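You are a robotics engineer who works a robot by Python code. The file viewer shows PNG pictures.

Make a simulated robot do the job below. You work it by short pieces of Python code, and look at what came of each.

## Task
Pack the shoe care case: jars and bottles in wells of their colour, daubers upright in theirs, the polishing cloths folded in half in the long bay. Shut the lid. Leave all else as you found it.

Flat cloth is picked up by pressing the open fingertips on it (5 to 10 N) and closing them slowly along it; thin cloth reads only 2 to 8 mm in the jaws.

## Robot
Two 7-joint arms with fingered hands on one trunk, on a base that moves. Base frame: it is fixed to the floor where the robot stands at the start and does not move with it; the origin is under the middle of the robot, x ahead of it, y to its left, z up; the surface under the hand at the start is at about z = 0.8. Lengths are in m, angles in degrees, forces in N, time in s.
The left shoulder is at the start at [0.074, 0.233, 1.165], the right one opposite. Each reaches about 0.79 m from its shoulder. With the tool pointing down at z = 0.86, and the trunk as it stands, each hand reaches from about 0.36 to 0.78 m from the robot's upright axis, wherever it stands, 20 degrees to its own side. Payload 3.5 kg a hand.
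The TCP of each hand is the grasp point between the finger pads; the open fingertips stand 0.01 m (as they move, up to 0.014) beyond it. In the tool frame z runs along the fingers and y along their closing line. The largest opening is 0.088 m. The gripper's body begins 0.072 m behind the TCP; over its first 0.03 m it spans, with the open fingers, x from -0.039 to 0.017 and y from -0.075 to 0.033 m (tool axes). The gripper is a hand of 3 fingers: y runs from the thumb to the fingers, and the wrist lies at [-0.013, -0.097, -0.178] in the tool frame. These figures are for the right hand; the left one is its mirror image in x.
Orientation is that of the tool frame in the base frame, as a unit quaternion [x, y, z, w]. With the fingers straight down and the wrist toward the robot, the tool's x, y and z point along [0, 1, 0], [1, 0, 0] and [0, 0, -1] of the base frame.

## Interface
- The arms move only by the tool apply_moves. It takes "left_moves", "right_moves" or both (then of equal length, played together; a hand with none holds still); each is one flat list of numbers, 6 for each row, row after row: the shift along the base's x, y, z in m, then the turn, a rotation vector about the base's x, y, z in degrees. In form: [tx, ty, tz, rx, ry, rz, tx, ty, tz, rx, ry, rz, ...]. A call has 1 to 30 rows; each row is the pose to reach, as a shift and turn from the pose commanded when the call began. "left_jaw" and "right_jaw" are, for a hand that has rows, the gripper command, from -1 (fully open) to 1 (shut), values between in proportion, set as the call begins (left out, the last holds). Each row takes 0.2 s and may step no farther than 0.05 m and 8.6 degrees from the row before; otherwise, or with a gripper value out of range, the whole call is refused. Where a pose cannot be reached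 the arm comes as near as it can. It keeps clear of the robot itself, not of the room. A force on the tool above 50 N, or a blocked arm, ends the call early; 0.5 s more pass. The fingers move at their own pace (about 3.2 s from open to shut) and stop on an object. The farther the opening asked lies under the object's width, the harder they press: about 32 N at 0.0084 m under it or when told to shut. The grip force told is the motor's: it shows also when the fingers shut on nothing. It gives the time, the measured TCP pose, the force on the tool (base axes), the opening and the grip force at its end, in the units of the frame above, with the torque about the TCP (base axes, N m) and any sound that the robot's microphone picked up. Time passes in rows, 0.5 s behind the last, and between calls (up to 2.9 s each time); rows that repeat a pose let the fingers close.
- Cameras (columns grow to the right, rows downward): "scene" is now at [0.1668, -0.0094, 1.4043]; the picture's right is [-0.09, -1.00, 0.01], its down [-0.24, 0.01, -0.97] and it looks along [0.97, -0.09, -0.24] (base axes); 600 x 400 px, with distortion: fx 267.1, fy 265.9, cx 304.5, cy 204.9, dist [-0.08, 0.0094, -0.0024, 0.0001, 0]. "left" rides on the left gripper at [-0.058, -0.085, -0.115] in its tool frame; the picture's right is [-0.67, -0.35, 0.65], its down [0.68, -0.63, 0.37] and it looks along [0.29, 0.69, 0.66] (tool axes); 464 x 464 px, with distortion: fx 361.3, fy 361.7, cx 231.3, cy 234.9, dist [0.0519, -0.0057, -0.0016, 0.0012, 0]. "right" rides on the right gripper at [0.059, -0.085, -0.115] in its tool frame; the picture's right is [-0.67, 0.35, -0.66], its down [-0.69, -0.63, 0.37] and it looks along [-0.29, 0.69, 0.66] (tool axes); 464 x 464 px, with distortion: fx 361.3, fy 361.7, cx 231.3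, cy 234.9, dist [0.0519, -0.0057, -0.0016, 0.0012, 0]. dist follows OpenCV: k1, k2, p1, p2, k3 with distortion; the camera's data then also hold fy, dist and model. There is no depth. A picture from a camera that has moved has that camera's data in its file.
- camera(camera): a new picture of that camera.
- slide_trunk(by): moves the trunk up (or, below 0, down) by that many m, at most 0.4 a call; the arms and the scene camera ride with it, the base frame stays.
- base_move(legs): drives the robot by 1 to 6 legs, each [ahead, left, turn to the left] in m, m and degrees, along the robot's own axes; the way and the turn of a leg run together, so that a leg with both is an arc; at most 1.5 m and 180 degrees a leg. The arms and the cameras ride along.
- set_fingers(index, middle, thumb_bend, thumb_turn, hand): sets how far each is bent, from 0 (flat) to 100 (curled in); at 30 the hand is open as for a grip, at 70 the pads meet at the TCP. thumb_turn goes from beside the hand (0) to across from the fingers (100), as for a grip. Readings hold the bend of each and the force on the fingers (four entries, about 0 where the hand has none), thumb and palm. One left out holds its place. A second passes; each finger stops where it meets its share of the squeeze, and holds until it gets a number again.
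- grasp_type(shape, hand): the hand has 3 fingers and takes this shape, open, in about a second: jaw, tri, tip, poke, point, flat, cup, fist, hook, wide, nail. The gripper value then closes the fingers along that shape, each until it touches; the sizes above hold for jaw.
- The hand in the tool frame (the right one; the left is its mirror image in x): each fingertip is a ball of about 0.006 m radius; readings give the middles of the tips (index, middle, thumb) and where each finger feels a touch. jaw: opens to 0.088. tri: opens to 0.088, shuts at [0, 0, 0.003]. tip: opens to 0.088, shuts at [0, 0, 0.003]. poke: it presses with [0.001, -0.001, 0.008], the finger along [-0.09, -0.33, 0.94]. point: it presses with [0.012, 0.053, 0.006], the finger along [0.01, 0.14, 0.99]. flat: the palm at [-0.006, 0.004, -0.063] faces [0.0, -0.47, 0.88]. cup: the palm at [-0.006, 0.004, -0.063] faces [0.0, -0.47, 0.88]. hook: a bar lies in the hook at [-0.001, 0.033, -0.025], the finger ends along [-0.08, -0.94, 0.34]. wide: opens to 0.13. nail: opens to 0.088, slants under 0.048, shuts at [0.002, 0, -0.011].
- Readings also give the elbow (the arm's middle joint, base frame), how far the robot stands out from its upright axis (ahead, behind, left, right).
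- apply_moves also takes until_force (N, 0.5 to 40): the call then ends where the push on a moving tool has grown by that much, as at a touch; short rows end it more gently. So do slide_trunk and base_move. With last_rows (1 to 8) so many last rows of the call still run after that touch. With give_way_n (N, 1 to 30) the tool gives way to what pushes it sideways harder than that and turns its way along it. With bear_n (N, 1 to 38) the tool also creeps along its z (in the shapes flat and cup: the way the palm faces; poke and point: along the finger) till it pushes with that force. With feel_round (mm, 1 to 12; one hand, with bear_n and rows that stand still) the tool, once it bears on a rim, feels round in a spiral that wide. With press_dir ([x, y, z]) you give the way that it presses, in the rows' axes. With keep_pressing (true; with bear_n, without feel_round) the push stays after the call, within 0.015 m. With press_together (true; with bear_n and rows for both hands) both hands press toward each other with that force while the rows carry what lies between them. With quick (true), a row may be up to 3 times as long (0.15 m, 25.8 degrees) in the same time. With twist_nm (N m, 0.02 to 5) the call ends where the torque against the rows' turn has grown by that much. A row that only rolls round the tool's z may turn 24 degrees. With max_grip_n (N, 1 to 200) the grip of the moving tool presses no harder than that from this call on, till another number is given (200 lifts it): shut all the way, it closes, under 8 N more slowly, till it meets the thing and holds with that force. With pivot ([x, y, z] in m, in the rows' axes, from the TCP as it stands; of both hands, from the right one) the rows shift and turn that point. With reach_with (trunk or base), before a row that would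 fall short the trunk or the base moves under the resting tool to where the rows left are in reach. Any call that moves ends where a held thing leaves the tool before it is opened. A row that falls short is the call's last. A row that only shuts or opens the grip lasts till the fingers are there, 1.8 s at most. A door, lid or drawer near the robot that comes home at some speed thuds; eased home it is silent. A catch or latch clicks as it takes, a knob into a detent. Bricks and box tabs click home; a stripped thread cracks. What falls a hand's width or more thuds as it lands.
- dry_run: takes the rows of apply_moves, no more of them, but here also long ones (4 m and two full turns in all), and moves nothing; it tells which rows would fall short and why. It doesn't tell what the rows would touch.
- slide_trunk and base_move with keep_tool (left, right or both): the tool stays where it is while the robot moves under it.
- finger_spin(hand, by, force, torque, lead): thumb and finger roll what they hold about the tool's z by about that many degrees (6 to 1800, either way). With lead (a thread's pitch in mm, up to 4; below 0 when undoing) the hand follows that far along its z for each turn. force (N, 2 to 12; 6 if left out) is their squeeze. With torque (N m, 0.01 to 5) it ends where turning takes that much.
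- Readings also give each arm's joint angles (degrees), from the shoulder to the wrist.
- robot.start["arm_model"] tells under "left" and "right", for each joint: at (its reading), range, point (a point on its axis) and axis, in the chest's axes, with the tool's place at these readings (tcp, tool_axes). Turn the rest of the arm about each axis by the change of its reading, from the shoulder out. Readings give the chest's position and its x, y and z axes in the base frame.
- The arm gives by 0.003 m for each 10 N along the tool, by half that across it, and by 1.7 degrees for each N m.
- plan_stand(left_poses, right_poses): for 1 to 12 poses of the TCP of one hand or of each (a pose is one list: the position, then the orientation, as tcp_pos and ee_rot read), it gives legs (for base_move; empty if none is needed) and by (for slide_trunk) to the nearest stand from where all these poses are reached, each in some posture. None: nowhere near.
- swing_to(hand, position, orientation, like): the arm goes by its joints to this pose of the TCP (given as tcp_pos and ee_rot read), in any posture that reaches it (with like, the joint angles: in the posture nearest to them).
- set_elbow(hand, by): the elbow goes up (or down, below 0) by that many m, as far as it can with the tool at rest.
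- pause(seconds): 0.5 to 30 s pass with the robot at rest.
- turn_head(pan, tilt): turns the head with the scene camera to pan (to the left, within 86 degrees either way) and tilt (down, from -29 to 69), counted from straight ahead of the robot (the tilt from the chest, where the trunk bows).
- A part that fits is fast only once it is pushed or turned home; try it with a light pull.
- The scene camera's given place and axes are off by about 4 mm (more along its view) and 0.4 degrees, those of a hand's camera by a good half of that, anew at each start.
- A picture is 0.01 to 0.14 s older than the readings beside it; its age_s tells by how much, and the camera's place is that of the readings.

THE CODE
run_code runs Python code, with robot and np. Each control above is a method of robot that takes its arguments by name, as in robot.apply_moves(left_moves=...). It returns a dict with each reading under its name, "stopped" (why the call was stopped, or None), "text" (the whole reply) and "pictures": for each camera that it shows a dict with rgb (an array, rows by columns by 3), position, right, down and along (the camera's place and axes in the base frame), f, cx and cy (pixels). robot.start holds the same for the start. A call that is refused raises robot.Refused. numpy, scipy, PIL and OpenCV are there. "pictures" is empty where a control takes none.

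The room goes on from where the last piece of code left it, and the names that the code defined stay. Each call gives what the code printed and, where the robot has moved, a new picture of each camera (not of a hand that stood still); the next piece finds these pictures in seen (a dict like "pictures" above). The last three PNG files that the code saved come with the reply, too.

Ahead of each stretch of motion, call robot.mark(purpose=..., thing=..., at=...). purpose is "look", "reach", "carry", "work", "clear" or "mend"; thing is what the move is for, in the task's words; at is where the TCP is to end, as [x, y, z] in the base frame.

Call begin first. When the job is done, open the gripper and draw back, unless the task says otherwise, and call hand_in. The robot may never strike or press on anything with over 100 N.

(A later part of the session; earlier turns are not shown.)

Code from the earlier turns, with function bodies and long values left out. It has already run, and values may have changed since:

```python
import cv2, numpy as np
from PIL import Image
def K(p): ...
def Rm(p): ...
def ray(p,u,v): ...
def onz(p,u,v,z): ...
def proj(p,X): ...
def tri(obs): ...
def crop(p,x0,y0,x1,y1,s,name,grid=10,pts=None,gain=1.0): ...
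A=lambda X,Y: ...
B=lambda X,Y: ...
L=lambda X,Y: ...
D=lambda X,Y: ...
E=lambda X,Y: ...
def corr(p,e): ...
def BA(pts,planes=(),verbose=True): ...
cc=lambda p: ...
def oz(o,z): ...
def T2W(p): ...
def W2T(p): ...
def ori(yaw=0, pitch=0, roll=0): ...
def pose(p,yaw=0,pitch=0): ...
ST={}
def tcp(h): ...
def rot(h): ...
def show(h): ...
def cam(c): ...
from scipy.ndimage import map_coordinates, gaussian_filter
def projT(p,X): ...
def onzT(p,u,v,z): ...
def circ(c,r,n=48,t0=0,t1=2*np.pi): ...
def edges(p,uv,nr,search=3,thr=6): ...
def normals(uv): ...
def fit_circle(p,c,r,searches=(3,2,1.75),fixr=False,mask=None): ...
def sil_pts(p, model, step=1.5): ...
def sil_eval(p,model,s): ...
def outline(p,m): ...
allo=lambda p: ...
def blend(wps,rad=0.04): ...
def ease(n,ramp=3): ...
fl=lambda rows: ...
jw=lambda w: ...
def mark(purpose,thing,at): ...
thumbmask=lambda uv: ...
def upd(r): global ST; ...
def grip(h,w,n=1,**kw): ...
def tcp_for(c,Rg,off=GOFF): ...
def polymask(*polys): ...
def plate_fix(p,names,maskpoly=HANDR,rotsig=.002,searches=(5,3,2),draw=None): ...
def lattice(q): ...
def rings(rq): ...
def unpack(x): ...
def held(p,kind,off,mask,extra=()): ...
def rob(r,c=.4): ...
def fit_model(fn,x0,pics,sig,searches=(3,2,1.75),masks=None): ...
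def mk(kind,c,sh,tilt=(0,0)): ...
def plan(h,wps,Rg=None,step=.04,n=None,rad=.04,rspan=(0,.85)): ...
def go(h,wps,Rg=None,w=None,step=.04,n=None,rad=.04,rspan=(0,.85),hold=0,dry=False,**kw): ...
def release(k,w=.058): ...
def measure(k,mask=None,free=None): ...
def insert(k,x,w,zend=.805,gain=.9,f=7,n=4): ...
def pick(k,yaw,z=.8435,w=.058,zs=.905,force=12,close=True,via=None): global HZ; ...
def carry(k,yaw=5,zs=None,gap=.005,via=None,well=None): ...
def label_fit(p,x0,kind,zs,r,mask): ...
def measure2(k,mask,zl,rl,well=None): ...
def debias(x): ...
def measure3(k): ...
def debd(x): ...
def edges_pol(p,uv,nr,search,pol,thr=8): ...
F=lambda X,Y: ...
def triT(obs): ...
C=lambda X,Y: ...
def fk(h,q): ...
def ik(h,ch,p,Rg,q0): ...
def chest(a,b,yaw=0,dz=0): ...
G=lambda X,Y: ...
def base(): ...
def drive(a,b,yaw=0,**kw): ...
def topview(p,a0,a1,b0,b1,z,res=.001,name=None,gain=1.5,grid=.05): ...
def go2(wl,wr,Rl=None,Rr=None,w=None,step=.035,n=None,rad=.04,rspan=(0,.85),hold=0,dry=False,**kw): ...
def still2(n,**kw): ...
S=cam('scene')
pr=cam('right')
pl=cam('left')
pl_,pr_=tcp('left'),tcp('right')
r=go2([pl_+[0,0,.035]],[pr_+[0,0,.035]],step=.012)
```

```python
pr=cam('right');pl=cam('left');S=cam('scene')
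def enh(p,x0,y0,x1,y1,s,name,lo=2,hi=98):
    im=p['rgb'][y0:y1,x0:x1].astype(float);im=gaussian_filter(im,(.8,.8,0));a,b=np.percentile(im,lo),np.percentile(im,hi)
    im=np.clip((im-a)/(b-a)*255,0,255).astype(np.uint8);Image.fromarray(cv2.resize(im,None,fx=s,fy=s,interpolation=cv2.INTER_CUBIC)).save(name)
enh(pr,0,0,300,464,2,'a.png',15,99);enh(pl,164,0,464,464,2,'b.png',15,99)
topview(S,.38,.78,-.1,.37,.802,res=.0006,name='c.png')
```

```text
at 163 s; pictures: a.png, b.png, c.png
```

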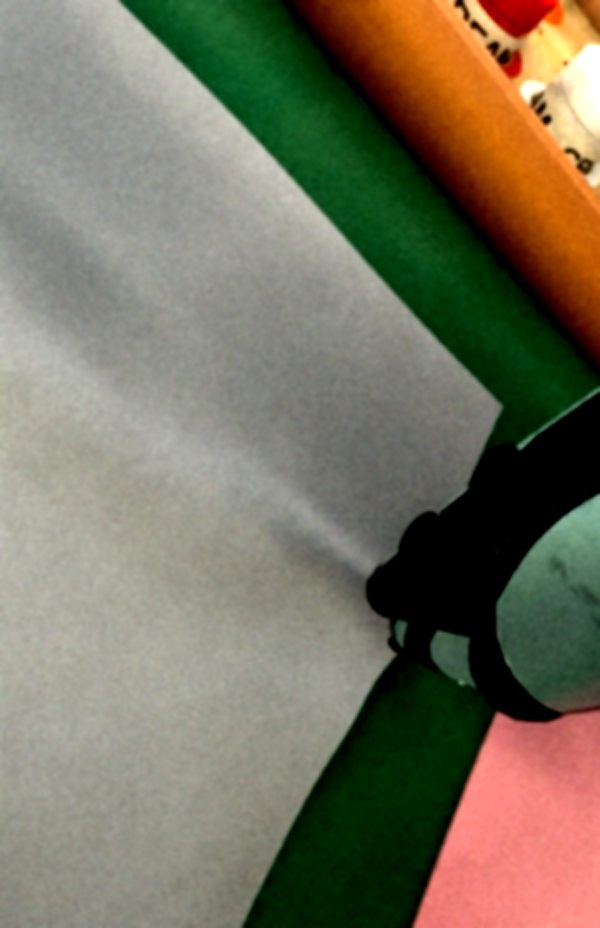

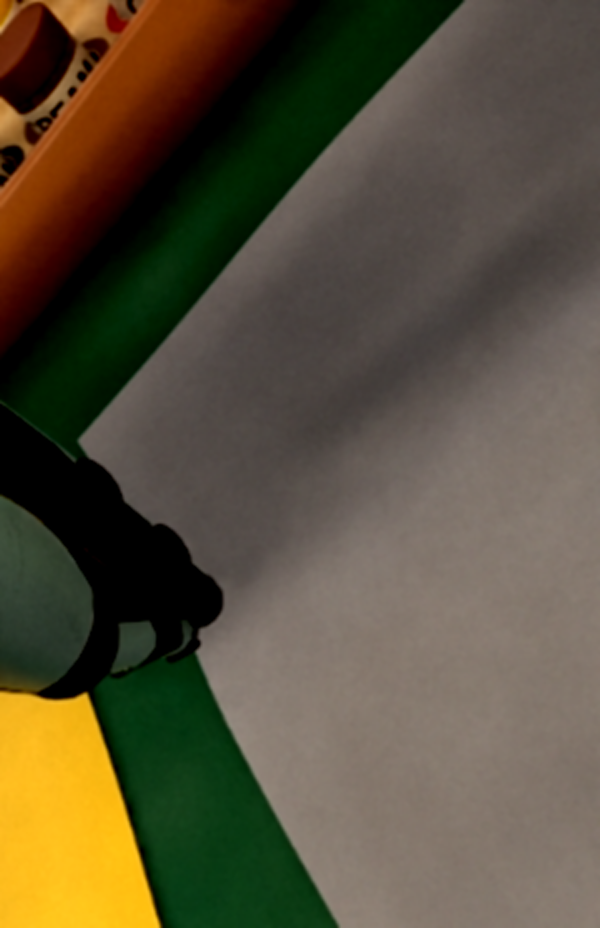

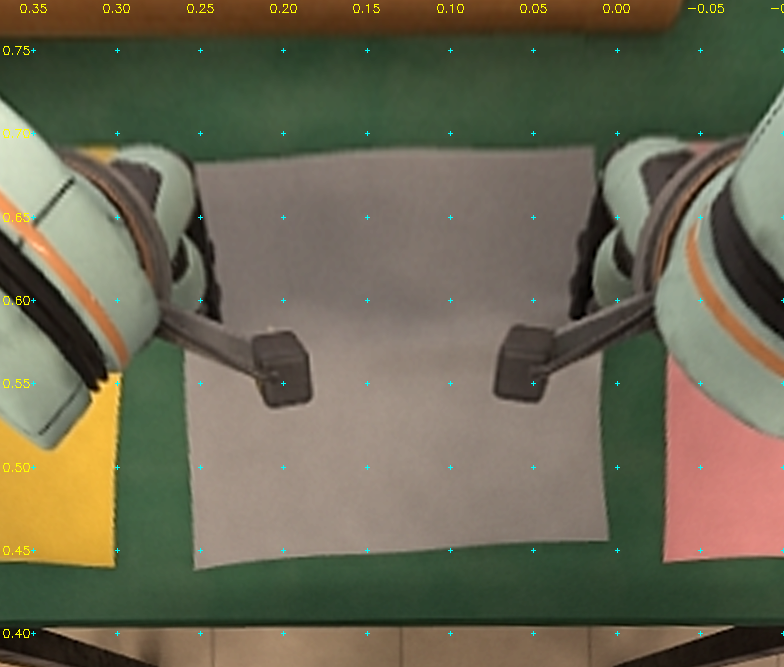

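```python
mark('mend','grey polishing cloth (pinch again, wider)',[.5735,.031,.81])
r=still2(1,left_jaw=-1,right_jaw=-1,max_grip_n=200)
r=go2([[.561,.238,.83],[.561,.238,.812]],[[.5735,.031,.83],[.5735,.031,.812]],ori(0),ori(0),n=6)
r=still2(5,bear_n=9)
pr0=cam('right');pl0=cam('left')
r=still2(3,bear_n=9,left_jaw=jw(.04),right_jaw=jw(.04))
S=cam('scene');topview(S,.38,.78,-.1,.37,.802,res=.0006,name='c.png')
```

```text
left T [0.568  0.2394 0.8417] rv [-0.1 -0.1 -0. ] F [ 0.3 -0.5 -0.6] w 0.0811 g 0.0 ff [0.0, 0.0, 0.1, 0.0, 0.0, 0.0] q [109.4, 60.0, -91.3, 136.0, 82.4, -97.0, 136.7] elb [0.4769 0.5269 1.1079] t 164.1
right T [0.5676 0.0277 0.8461] rv [-0.1  0.1 -0.1] F [-0.7  0.1 -1.5] w 0.0846 g 0.0 ff [0.0, 0.0, 0.1, 0.0, 0.0, 0.0] q [103.8, 63.8, -85.0, 137.8, -158.2, 100.5, -108.2] elb [ 0.4676 -0.2639  1.091 ] t 164.1
[[-0.0053, 0.0462, 0.0028], [0.0099, 0.0486, 0.0026], [0.0003, -0.05, 0.001]] [[0.0046, 0.0488, 0.0019], [-0.0096, 0.0492, 0.0045], [0.0007, -0.0507, 0.0012]]
left T [0.5609 0.2379 0.8116] rv [-0.2 -0.1 -0. ] F [-0.1 -0.5  0.6] w 0.0811 g 0.1 ff [0.0, 0.0, 0.0, 0.0, 0.1, 0.0] q [105.5, 57.6, -93.5, 136.3, 77.0, -98.1, 140.2] elb [0.4831 0.5218 1.086 ] t 166.1
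right T [0.5733 0.0305 0.8119] rv [-0.1  0.1 -0.1] F [-0.5  0.4  1.8] w 0.0846 g 0.1 ff [0.1, 0.1, 0.0, 0.1, 0.1, 0.1] q [100.0, 61.1, -88.2, 135.4, -163.8, 98.6, -105.9] elb [ 0.474  -0.2583  1.07  ] t 166.1
left T [0.561  0.2373 0.808 ] rv [-0.1 -0.9 -0. ] F [-2.4  1.7 10.5] w 0.0803 g 0.1 ff [0.0, 0.0, 0.0, 0.0, 0.0, 0.0] q [104.7, 57.0, -94.0, 135.9, 75.5, -98.5, 140.8] elb [0.4847 0.5203 1.082 ] t 167.9
right T [0.573  0.0304 0.8092] rv [-0.2 -0.5 -0.2] F [ 0.5 -2.3  6.8] w 0.0815 g 0.1 ff [0.0, 0.0, 0.1, 0.0, 0.1, 0.1] q [99.6, 60.7, -88.8, 135.1, -165.1, 98.6, -105.5] elb [ 0.4759 -0.2576  1.067 ] t 167.9
[[-0.005, 0.047, 0.0029], [0.0101, 0.0486, 0.0029], [0.0005, -0.0513, 0.0006]] [[0.0053, 0.0494, 0.0022], [-0.0088, 0.0504, 0.0035], [0.0, -0.0494, 0.0011]]
left T [0.5622 0.2378 0.8085] rv [-0.3 -0.6 -0. ] F [3.7 0.1 6.4] w 0.0191 g 0.2 ff [0.0, 0.0, 0.0, 0.0, 0.0, 0.0] q [104.6, 57.2, -93.8, 135.9, 75.5, -98.1, 140.4] elb [0.4844 0.5212 1.083 ] t 171.2
right T [0.5742 0.0317 0.8098] rv [-0.  -0.4 -0. ] F [3.1 1.7 8.6] w 0.0175 g 1.9 ff [0.0, 0.0, 0.1, 0.1, 0.0, 0.0] q [100.5, 60.7, -89.7, 135.0, -164.3, 97.6, -104.7] elb [ 0.4756 -0.2566  1.072 ] t 171.2
[[-0.0047, 0.0125, 0.0013], [0.009, 0.0173, 0.0014], [-0.0013, -0.0074, -0.0001]] [[0.0049, 0.0099, 0.0032], [-0.0088, 0.019, 0.0018], [0.0005, -0.0073, 0.0011]]
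at 172 s; pictures: scene, right, left, c.png
```

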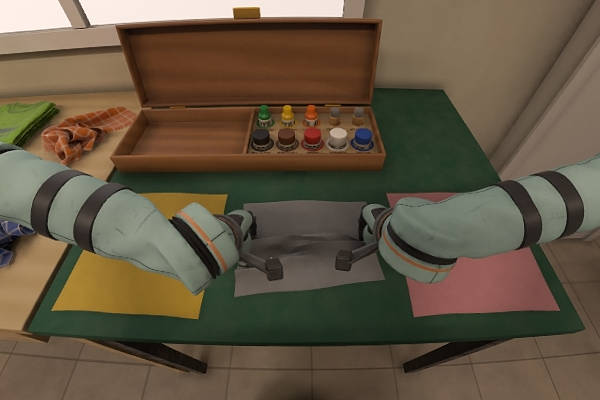

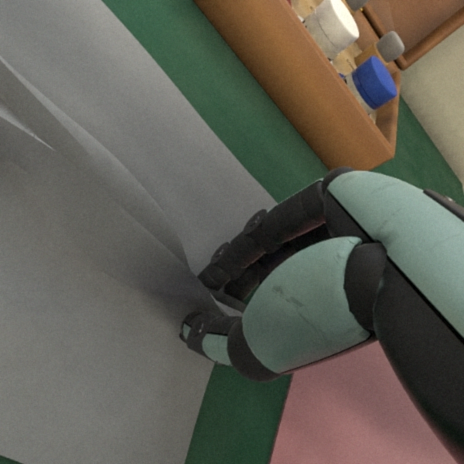

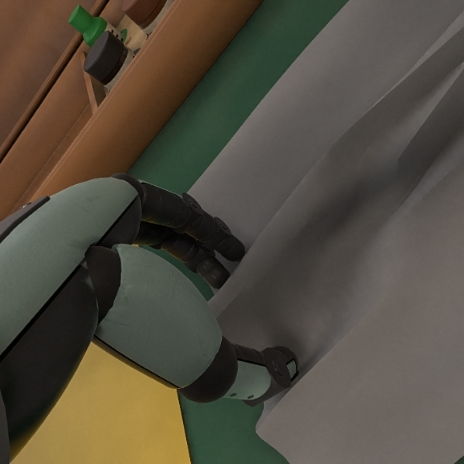

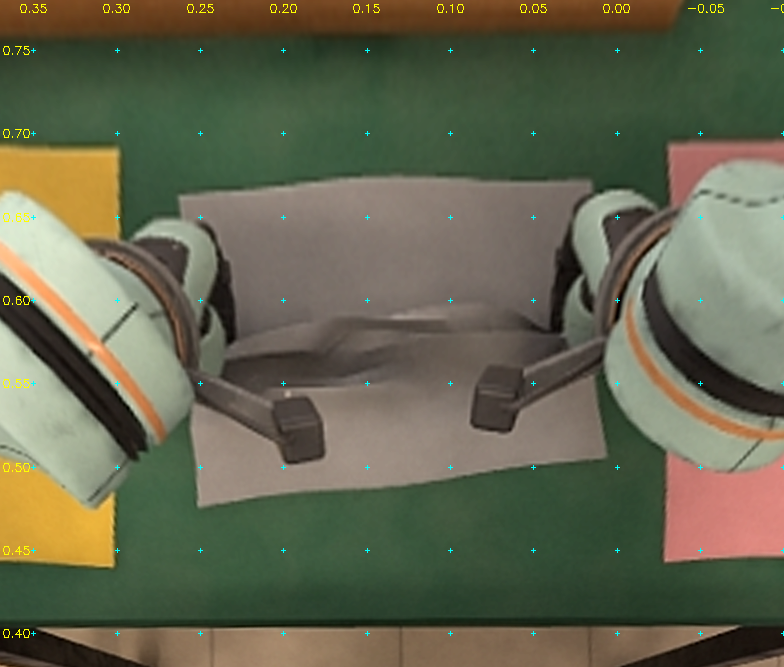

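```python
pr=cam('right');pl=cam('left')
crop(pr,100,180,330,410,4,'a.png',gain=1.9)
crop(pl,150,200,400,464,4,'b.png',gain=1.9)
crop(S,200,180,420,330,6,'c.png',gain=1.8)
print(ST['text'])
```

```text
clock: 171.2
left_tcp_pos: [0.6101, 0.0205, 0.8085]
left_ee_rot: [0.824, 0.566, 0.001, 0.006]
left_ft_force: [3.5, -1.2, 6.4]
left_mean force: [2.77, -1.33, 6.84]
left_ft_torque: [-0.1, 0.05, -0.11]
left_gripper_width: 0.0191
left_grip_force: 0.2
left_shape: jaw
left_bend: [66.0, 61.0, 64.0, 100.0]
left_finger forces: [0.0, 0.0, 0.0, 0.0, 0.0, 0.0]
left_fingertips: [[-0.0047, 0.0125, 0.0013], [0.009, 0.0173, 0.0014], [-0.0013, -0.0074, -0.0001]]
left_joint angles: [104.6, 57.2, -93.8, 135.9, 75.5, -98.1, 140.4]
left_elbow: [0.639, 0.313, 1.083]
right_tcp_pos: [0.5474, -0.1762, 0.8098]
right_ee_rot: [0.824, 0.566, 0.002, 0.003]
right_ft_force: [3.5, 0.5, 8.6]
right_mean force: [2.76, -0.28, 7.34]
right_ft_torque: [-0.03, 0.08, -0.21]
right_gripper_width: 0.0175
right_grip_force: 1.9
right_shape: jaw
right_bend: [67.0, 59.0, 65.0, 100.0]
right_finger forces: [0.0, 0.0, 0.1, 0.1, 0.0, 0.0]
right_fingertips: [[0.0049, 0.0099, 0.0032], [-0.0088, 0.019, 0.0018], [0.0005, -0.0073, 0.0011]]
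right_joint angles: [100.5, 60.7, -89.7, 135.0, -164.3, 97.6, -104.7]
right_elbow: [0.352, -0.41, 1.072]
left joints allow a turn about the tool's z of: [60.0, -20.0]
right joints allow a turn about the tool's z of: [320.0, -60.0]
trunk travel left (down, up): [-0.124, 0.33]
robot x, y, heading: [0.1479, 0.0926, -21.1]
stands out: [0.52, 0.24, 0.45, 0.47]
chest position: [0.2028, 0.074, 1.0388]
chest axes: [[0.8958, -0.3415, -0.2844], [0.3561, 0.9344, -0.0002], [0.2658, -0.1011, 0.9587]]
head pan, tilt: [0.0, 35.1]
at 172 s; pictures: a.png, b.png, c.png
```

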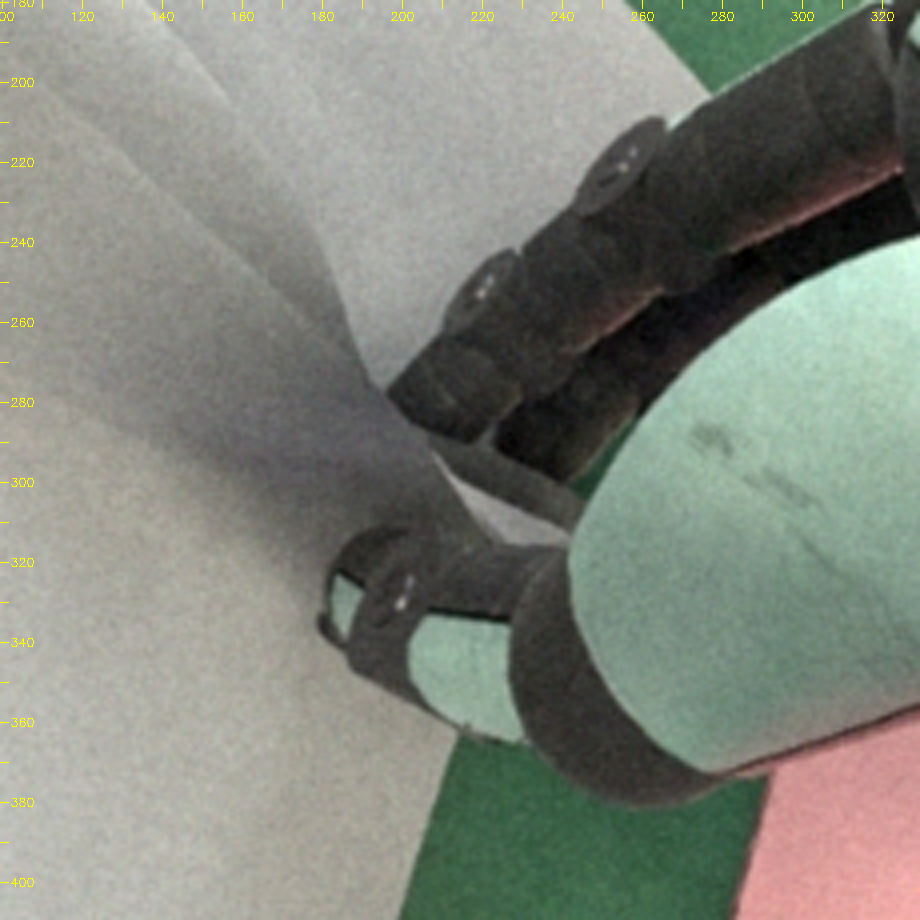

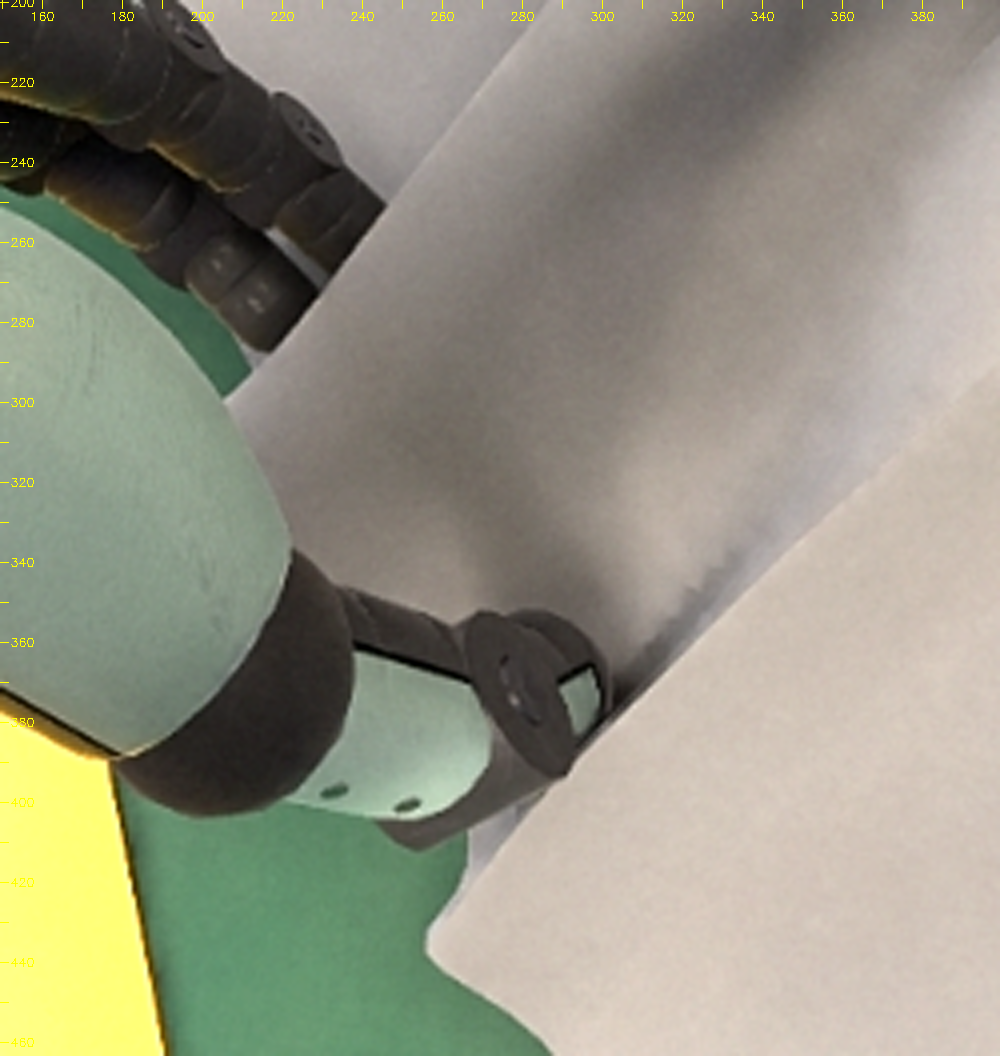

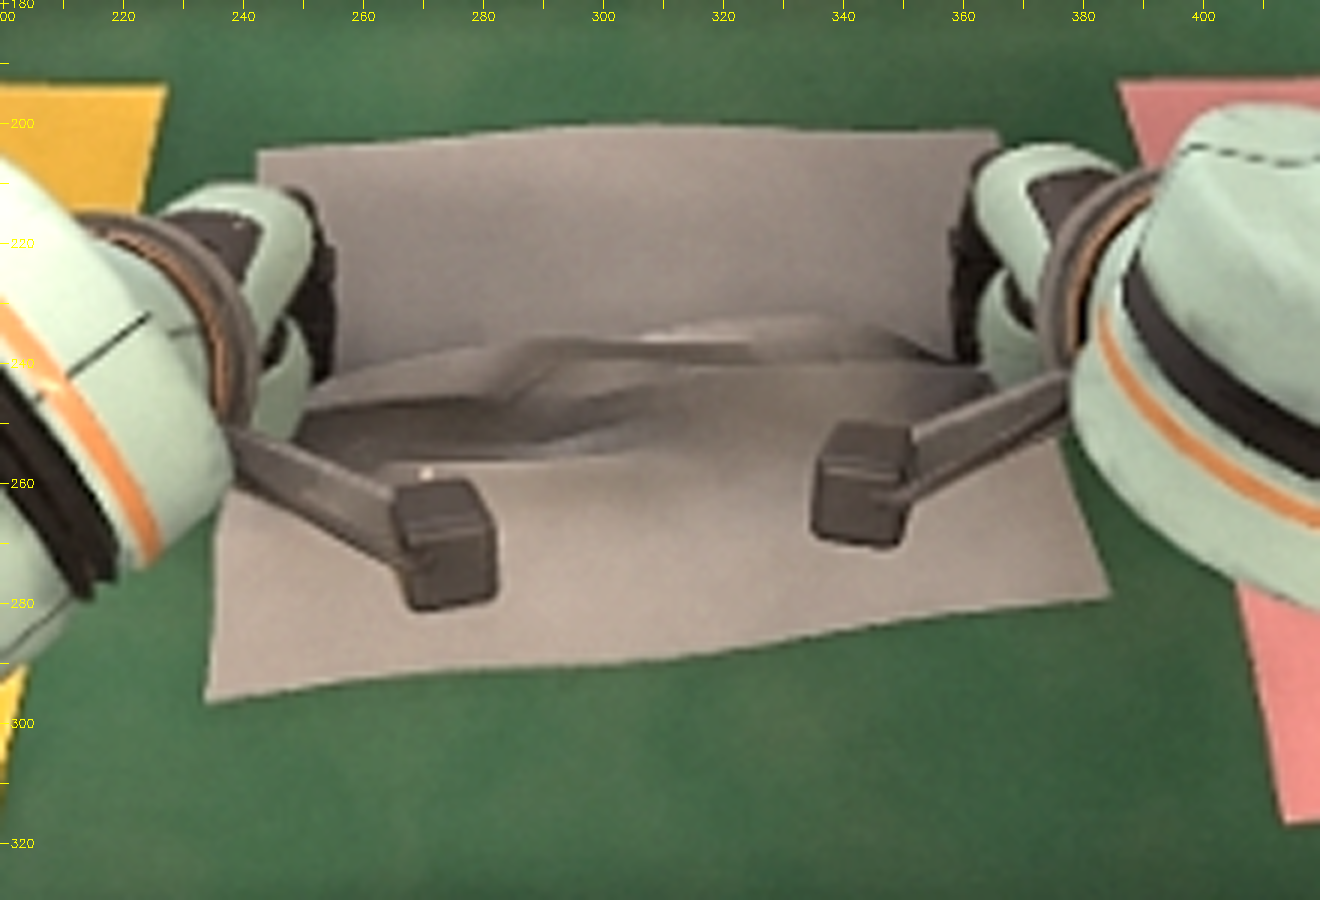

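```python
mark('work','grey polishing cloth',[.574,.031,.81])
r=still2(1,left_jaw=1,right_jaw=1,max_grip_n=15)
pr=cam('right');pl=cam('left')
crop(pr,100,180,330,410,3,'a.png',gain=1.9)
crop(pl,150,200,400,464,3,'b.png',gain=1.9)
```

```text
left T [0.5609 0.2376 0.8097] rv [-0.2 -0.4 -0. ] F [-1.8  0.6 11.3] w 0.0386 g 0.1 ff [0.0, 0.0, 0.1, 0.1, 0.0, 0.0] q [104.7, 57.2, -93.7, 135.8, 75.9, -97.9, 140.1] elb [0.4844 0.5212 1.084 ] t 178.0
right T [0.5739 0.0306 0.8104] rv [-0.1 -0.5 -0.2] F [ 2.3  0.9 11. ] w 0.0113 g 15.0 ff [0.0, 0.0, 0.1, 0.1, 0.0, 0.0] q [100.4, 60.8, -89.7, 134.8, -164.3, 97.5, -104.7] elb [ 0.4756 -0.2566  1.072 ] t 178.0
[[-0.0047, 0.0248, 0.0041], [0.0087, 0.0266, 0.0033], [-0.0004, -0.0252, 0.0022]] [[0.0048, 0.0115, 0.0017], [-0.0093, 0.0121, 0.0013], [0.0008, -0.0014, 0.0]]
at 178 s; pictures: scene, right, left, a.png, b.png
```

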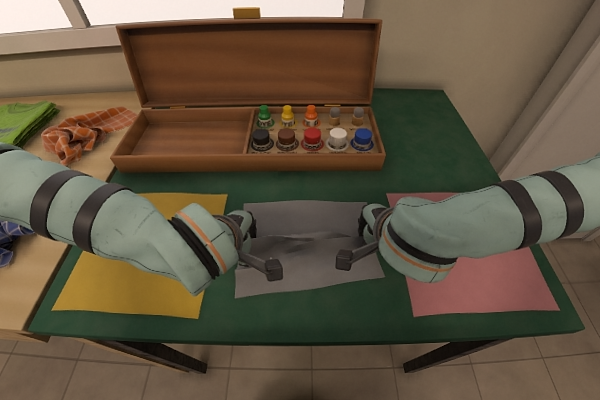

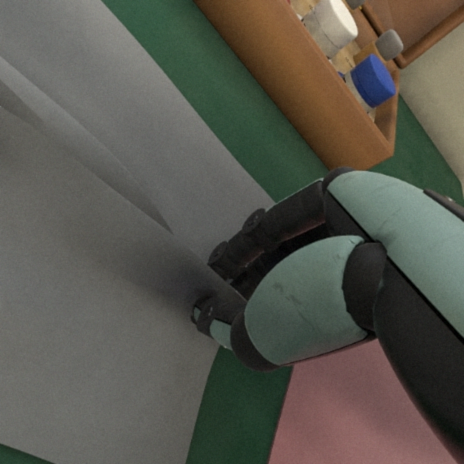

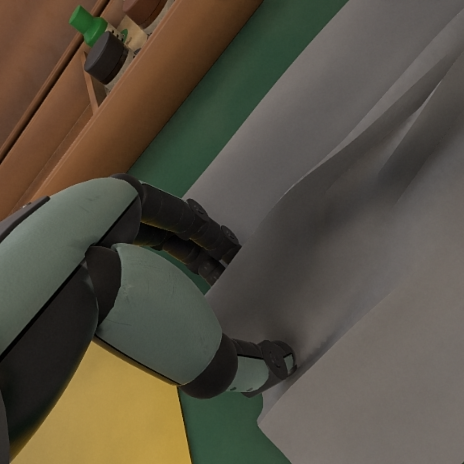

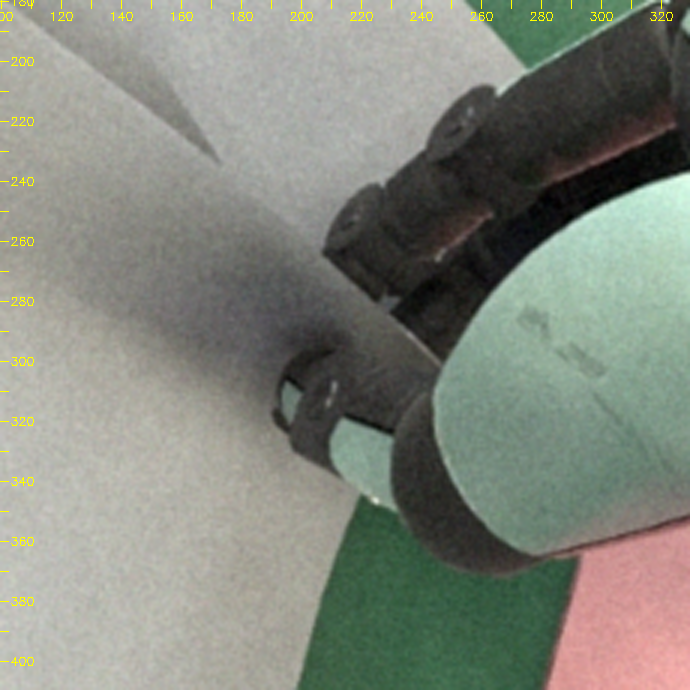

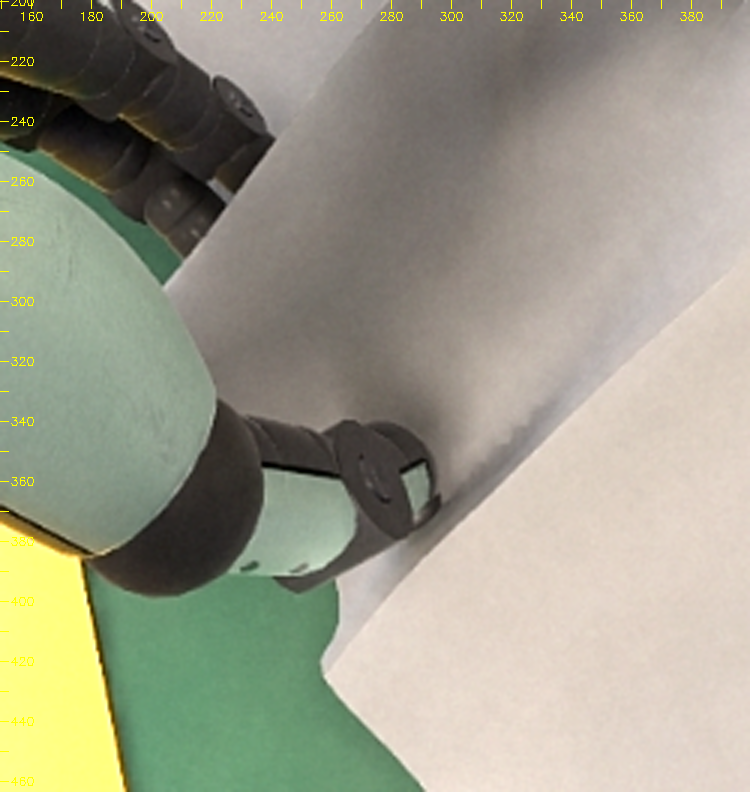

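```python
r=upd(robot.apply_moves(left_moves=[0.]*6*3,left_jaw=1,bear_n=7,max_grip_n=15));show('left');show('right');print(r['left_fingertips'],r['right_fingertips'])
pl=cam('left');crop(pl,150,200,400,464,3,'b.png',gain=1.9)
```

```text
left T [0.5612 0.2376 0.81  ] rv [-0.2 -0.4 -0. ] F [ 0.4 -0.3  5.4] w 0.0394 g 0.0 ff [0.0, 0.0, 0.0, 0.0, 0.0, 0.0] q [104.9, 57.2, -93.7, 135.8, 76.2, -98.1, 140.2] elb [0.4847 0.5203 1.084 ] t 179.1
right T [0.5741 0.0319 0.8106] rv [-0.1 -0.5 -0.1] F [ 3.2  0.4 10.3] w 0.0097 g 15.6 ff [0.0, 0.1, 0.1, 0.0, 0.1, 0.1] q [100.5, 60.7, -89.6, 135.0, -164.3, 97.6, -104.7] elb [ 0.4756 -0.2566  1.072 ] t 179.1
[[-0.0048, 0.0245, 0.0033], [0.0088, 0.0264, 0.0039], [0.0006, -0.0256, 0.0024]] [[0.0056, 0.0107, 0.0033], [-0.009, 0.0129, 0.0022], [-0.0004, -0.0026, -0.0004]]
at 179 s; pictures: scene, b.png
```

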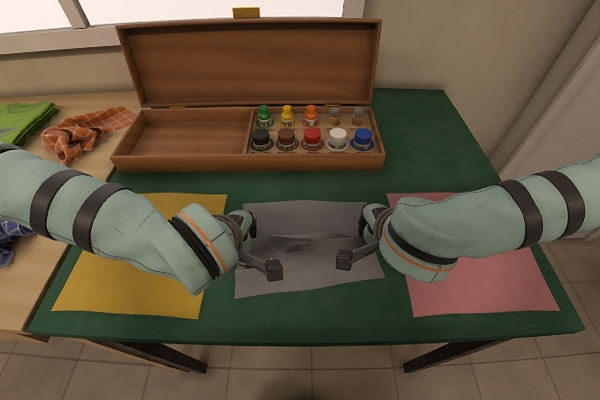

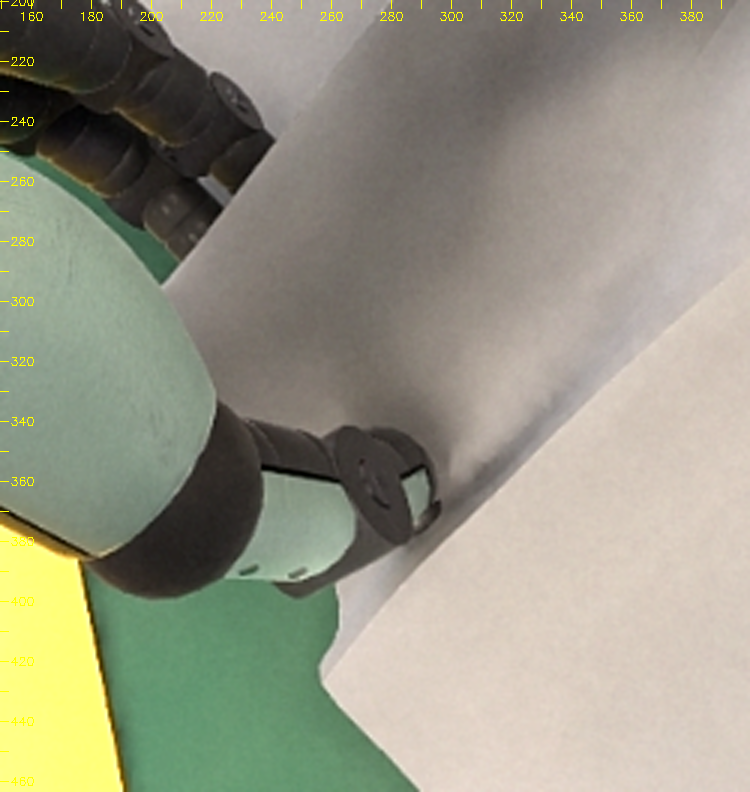

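```python
r=upd(robot.apply_moves(left_moves=[0.]*6*3,left_jaw=1,bear_n=7,max_grip_n=200));show('left');show('right');print(r['left_fingertips'],r['right_fingertips'])
pl=cam('left');crop(pl,150,200,400,464,3,'b.png',gain=1.9)
```

```text
left T [0.5621 0.2374 0.8098] rv [-0.2 -0.5 -0.1] F [ 1.5 -0.6  9.2] w 0.0398 g 0.0 ff [0.1, 0.0, 0.0, 0.0, 0.0, 0.0] q [104.8, 57.1, -93.7, 135.7, 75.9, -98.0, 140.1] elb [0.4847 0.5203 1.084 ] t 180.2
right T [0.5742 0.0325 0.8108] rv [ 0.1 -0.5  0.1] F [3.2 3.3 9.9] w 0.0086 g 15.1 ff [0.1, 0.0, 0.1, 0.0, 0.0, 0.1] q [100.5, 60.7, -89.6, 134.9, -164.3, 97.5, -104.7] elb [ 0.4756 -0.2566  1.072 ] t 180.2
[[-0.0048, 0.0245, 0.0033], [0.0081, 0.0258, 0.0029], [0.0006, -0.0256, 0.0024]] [[0.0041, 0.0096, 0.0048], [-0.0086, 0.012, 0.0026], [-0.0004, -0.0019, 0.0002]]
at 180 s; pictures: scene, b.png
```

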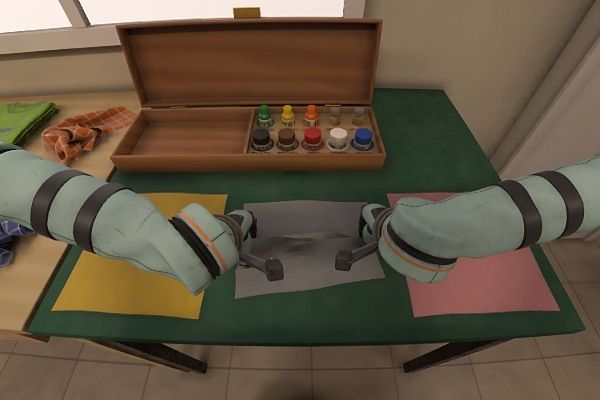

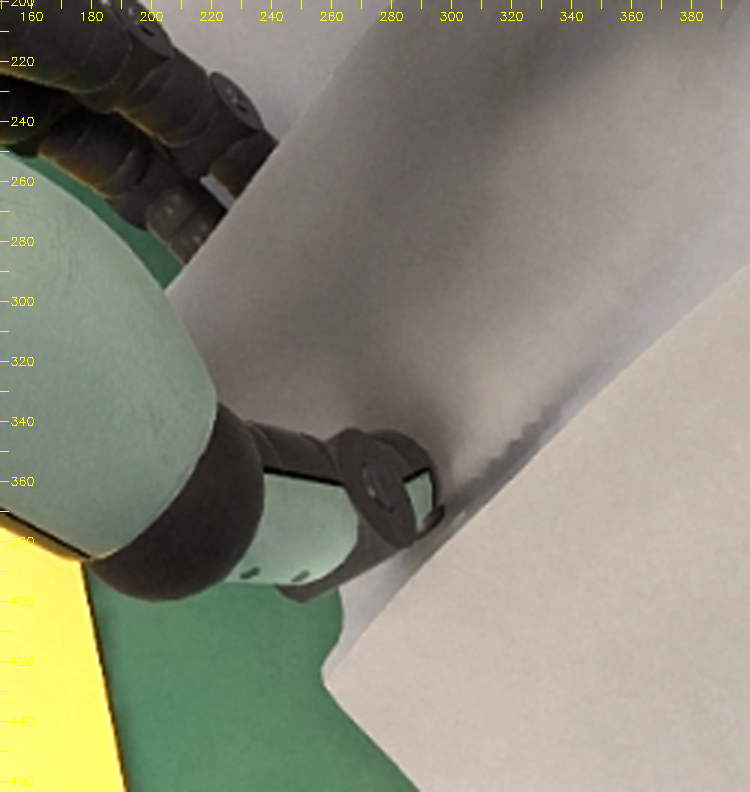

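```python
print([l for l in ST['text'].split('\n') if not l.startswith(('left_','right_'))])
r=upd(robot.apply_moves(left_moves=[0.]*6*6,left_jaw=0.9,max_grip_n=20));show('left');show('right');print(r['left_fingertips'],r['right_fingertips'])
pl=cam('left');crop(pl,150,200,400,464,3,'b.png',gain=1.9)
```

```text
['clock: 180.2', "left joints allow a turn about the tool's z of: [60.0, -20.0]", 'trunk travel left (down, up): [-0.124, 0.33]', 'robot x, y, heading: [0.1479, 0.0926, -21.1]', 'stands out: [0.52, 0.24, 0.45, 0.47]', 'chest position: [0.2023, 0.0745, 1.0388]', 'chest axes: [[0.896, -0.3415, -0.2838], [0.3561, 0.9345, -0.0005], [0.2654, -0.1006, 0.9589]]', 'head pan, tilt: [0.0, 35.1]']
left T [0.5627 0.237  0.8097] rv [-0.2 -0.3 -0.1] F [ 1.3 -0.5  2. ] w 0.041 g 0.1 ff [0.0, 0.1, 0.0, 0.0, 0.0, 0.0] q [104.8, 57.0, -93.5, 135.4, 76.2, -97.8, 139.7] elb [0.4847 0.5203 1.084 ] t 187.5
right T [0.5742 0.0327 0.8108] rv [-0.1 -0.5 -0. ] F [ 3.   2.9 10.9] w 0.0086 g 15.1 ff [0.0, 0.0, 0.0, 0.0, 0.1, 0.0] q [100.5, 60.7, -89.6, 135.0, -164.3, 97.5, -104.7] elb [ 0.4756 -0.2566  1.072 ] t 187.5
[[-0.0048, 0.0245, 0.0033], [0.0096, 0.0264, 0.0031], [-0.0002, -0.0273, 0.0016]] [[0.0041, 0.0096, 0.0048], [-0.0086, 0.012, 0.0026], [-0.0004, -0.0019, 0.0002]]
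at 187 s; pictures: scene, b.png
```

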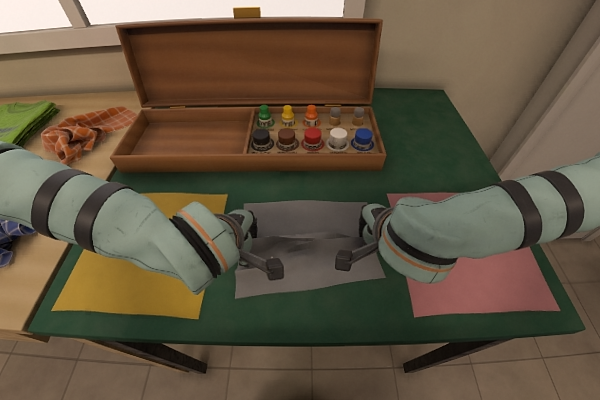

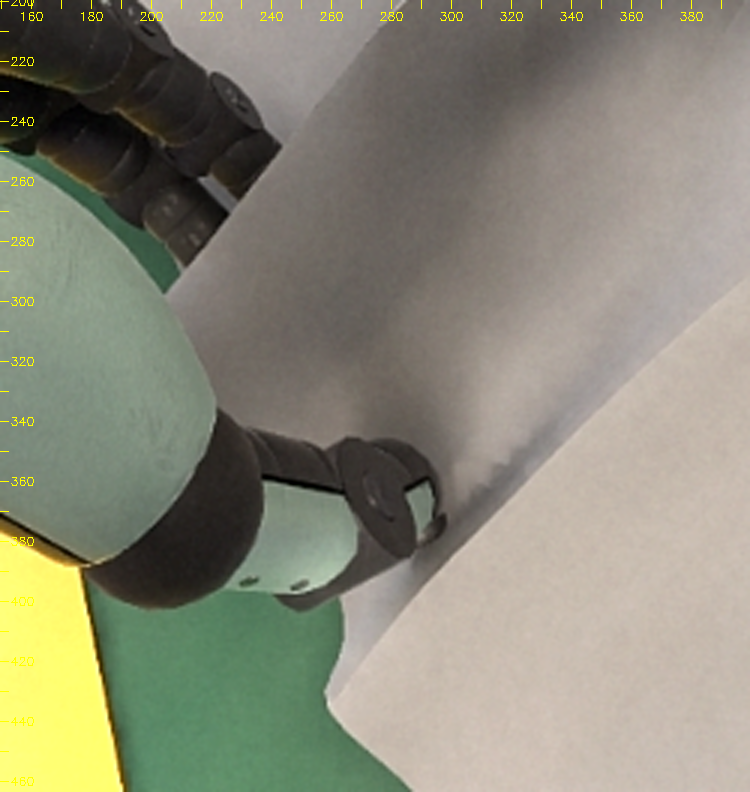

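```python
r=upd(robot.apply_moves(left_moves=[0.]*6*2,left_jaw=1,bear_n=6,max_grip_n=25));show('left');show('right');print(r['left_fingertips'],r['right_fingertips'])
pl=cam('left');crop(pl,150,200,400,464,3,'b.png',gain=1.9)
```

```text
left T [0.5631 0.237  0.8096] rv [-0.1 -0.2 -0.1] F [ 1.6 -0.7  6.1] w 0.0402 g 0.1 ff [0.0, 0.0, 0.0, 0.1, 0.0, 0.0] q [104.8, 57.1, -93.5, 135.3, 76.3, -97.7, 139.5] elb [0.4847 0.5203 1.084 ] t 192.8
right T [0.5742 0.0327 0.8108] rv [ 0.  -0.6  0.1] F [ 2.9  3.4 10.3] w 0.0086 g 15.4 ff [0.0, 0.0, 0.0, 0.0, 0.1, 0.0] q [100.5, 60.7, -89.6, 135.0, -164.3, 97.5, -104.7] elb [ 0.4756 -0.2566  1.072 ] t 192.8
[[-0.0048, 0.0245, 0.0033], [0.0095, 0.0261, 0.0034], [-0.0002, -0.0273, 0.0016]] [[0.0041, 0.0096, 0.0048], [-0.0086, 0.012, 0.0026], [-0.0004, -0.0019, 0.0002]]
at 193 s; pictures: scene, b.png
```

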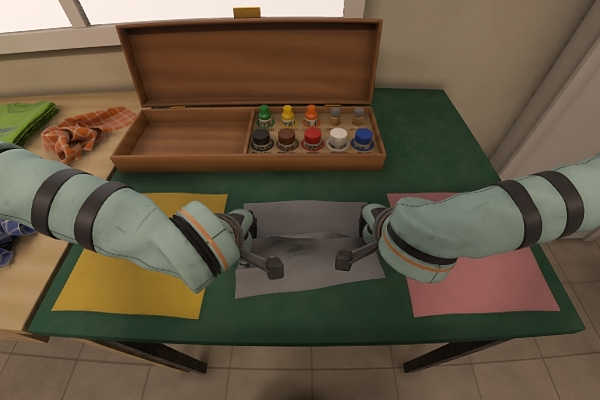

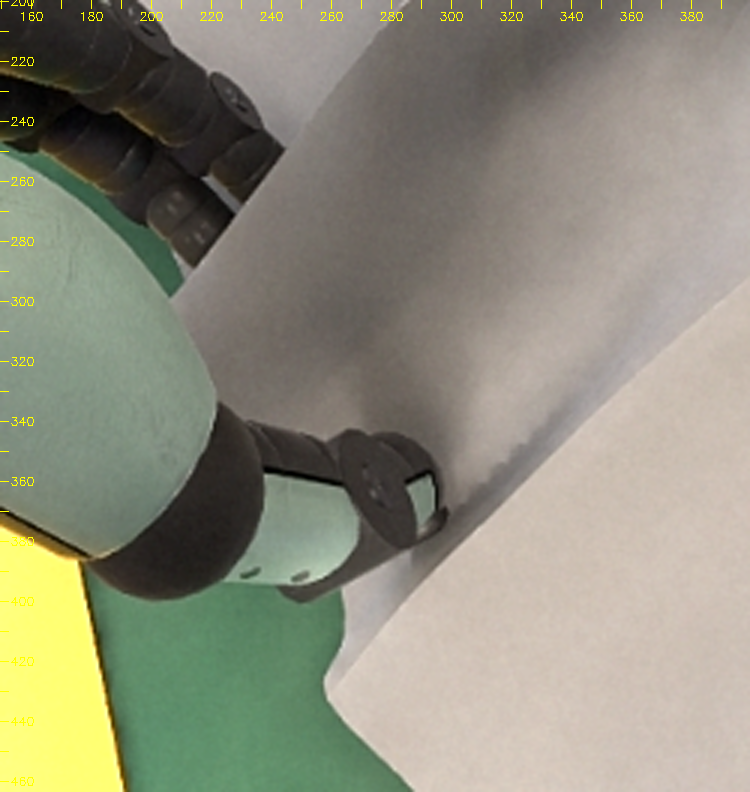

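```python
mark('mend','grey polishing cloth (left pinch did not shut)',[.563,.237,.8135])
r=upd(robot.apply_moves(left_moves=[0,0,.003,0,0,0]+[0,0,.005,0,0,0]*6,left_jaw=1,max_grip_n=20));show('left');show('right');print(r['left_fingertips'],r['right_fingertips'],r['left_bend'])
```

```text
STOPPED: stopped in row 4 (left hand): the held thing left the tool; the commanded pose is now the measured one
left T [0.5627 0.2368 0.813 ] rv [-0.2  0.1 -0.2] F [ 0.1 -0.6  0.1] w 0.0406 g 0.1 ff [0.0, 0.0, 0.0, 0.1, 0.1, 0.0] q [105.3, 57.5, -93.2, 135.7, 77.2, -97.7, 139.3] elb [0.4835 0.5208 1.087 ] t 194.2
right T [0.5743 0.0317 0.8112] rv [ 0.1 -0.5  0.1] F [-0.4  0.6  2. ] w 0.0086 g 14.8 ff [0.0, 0.0, 0.0, 0.0, 0.1, 0.0] q [100.7, 60.8, -89.5, 135.2, -164.2, 97.7, -104.7] elb [ 0.4756 -0.2566  1.073 ] t 194.2
[[-0.0048, 0.0245, 0.0033], [0.0095, 0.0261, 0.0034], [-0.0001, -0.0272, 0.0029]] [[0.0041, 0.0096, 0.0048], [-0.0086, 0.012, 0.0026], [-0.0004, -0.0019, 0.0002]] [53.0, 52.0, 51.0, 100.0]
at 195 s; pictures: scene, left
```

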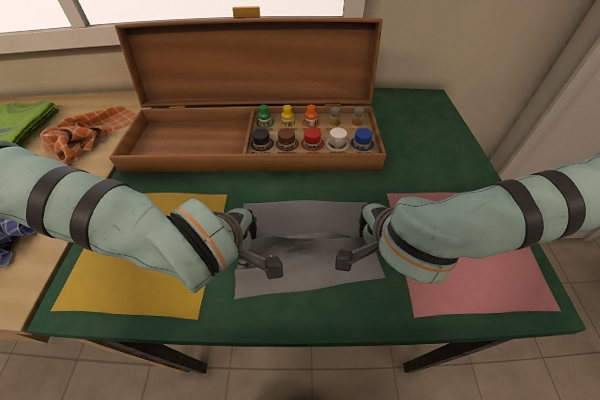

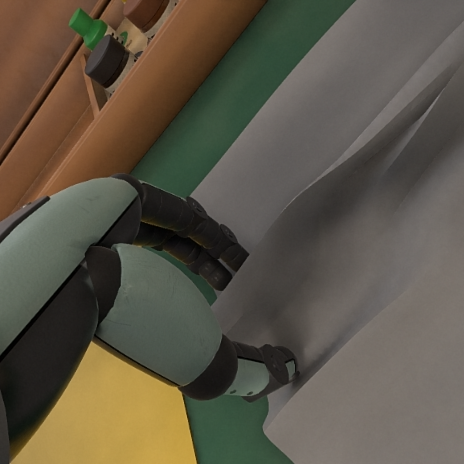

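```python
r=upd(robot.apply_moves(left_moves=[0.]*6,left_jaw=1,max_grip_n=15));show('left');show('right');print(r['left_fingertips'],r['right_fingertips'],r['left_bend'])
pl=cam('left');crop(pl,150,200,400,464,3,'b.png',gain=1.9)
```

```text
left T [0.5626 0.237  0.8128] rv [-0.2  0.1 -0.2] F [ 0.3 -0.7  0.1] w 0.0406 g 0.0 ff [0.0, 0.0, 0.0, 0.0, 0.1, 0.0] q [105.3, 57.5, -93.2, 135.7, 77.1, -97.6, 139.3] elb [0.4835 0.5208 1.087 ] t 196.8
right T [0.5744 0.032  0.8112] rv [-0.  -0.4 -0. ] F [-0.7  0.1  1.8] w 0.0082 g 14.6 ff [0.1, 0.0, 0.0, 0.0, 0.1, 0.0] q [100.7, 60.8, -89.5, 135.1, -164.1, 97.6, -104.7] elb [ 0.4756 -0.2566  1.073 ] t 196.8
[[-0.0048, 0.0245, 0.0033], [0.0095, 0.0261, 0.0034], [-0.0001, -0.0272, 0.0029]] [[0.0041, 0.0096, 0.0048], [-0.0086, 0.012, 0.0026], [-0.0005, -0.0023, 0.0003]] [53.0, 52.0, 51.0, 100.0]
at 198 s; pictures: scene, b.png
```

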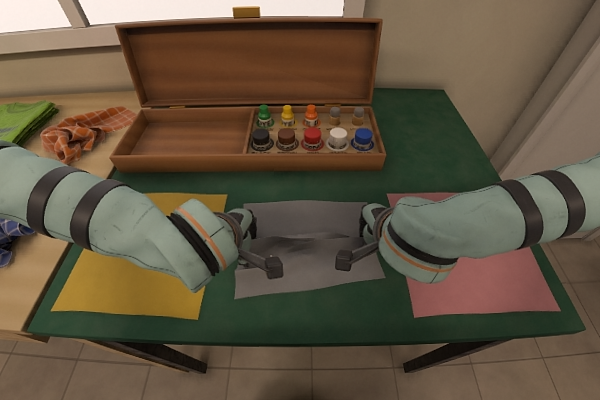

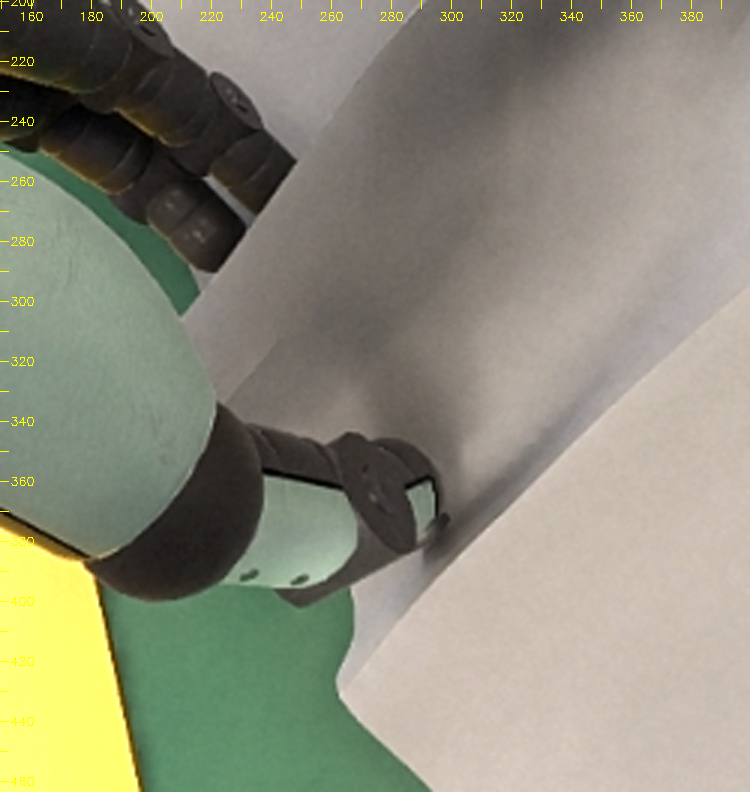

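```python
r=upd(robot.apply_moves(left_moves=[0,0,-.001,0,0,0],left_jaw=jw(.05),max_grip_n=200));show('left');print(r['left_fingertips'],r['left_bend'])
r=upd(robot.apply_moves(left_moves=[0.]*6,left_jaw=1,max_grip_n=16));show('left');show('right');print(r['left_fingertips'],r['right_fingertips'],r['left_bend'])
pl=cam('left');crop(pl,150,200,400,464,3,'b.png',gain=1.9)
```

```text
left T [0.5626 0.2371 0.8122] rv [-0.2  0.1 -0.2] F [ 0.5 -0.2 -0.1] w 0.048 g 0.0 ff [0.0, 0.1, 0.0, 0.0, 0.0, 0.0] q [105.2, 57.5, -93.2, 135.7, 77.0, -97.6, 139.3] elb [0.4831 0.5218 1.086 ] t 200.3
[[-0.0043, 0.0296, 0.0025], [0.0092, 0.0302, 0.0035], [0.0004, -0.031, 0.002]] [48.0, 47.0, 49.0, 100.0]
left T [0.5624 0.2367 0.8127] rv [-0.2  0.1 -0.1] F [-0.  -1.3  0.9] w 0.0 g 15.8 ff [0.1, 0.0, 0.1, 0.0, 0.0, 0.0] q [105.2, 57.5, -93.2, 135.7, 77.1, -97.6, 139.3] elb [0.4835 0.5208 1.086 ] t 203.1
right T [0.5744 0.032  0.8112] rv [ 0.2 -0.4 -0. ] F [-0.5  0.8  2.1] w 0.0082 g 15.1 ff [0.0, 0.0, 0.0, 0.0, 0.0, 0.0] q [100.7, 60.8, -89.5, 135.1, -164.1, 97.6, -104.7] elb [ 0.4756 -0.2566  1.073 ] t 203.1
[[-0.0043, 0.0024, 0.0024], [0.0098, 0.0021, 0.003], [-0.0002, -0.0095, 0.0033]] [[0.0041, 0.0096, 0.0048], [-0.0086, 0.012, 0.0026], [-0.0005, -0.0023, 0.0003]] [70.0, 71.0, 70.0, 100.0]
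at 203 s; pictures: scene, left, b.png
```

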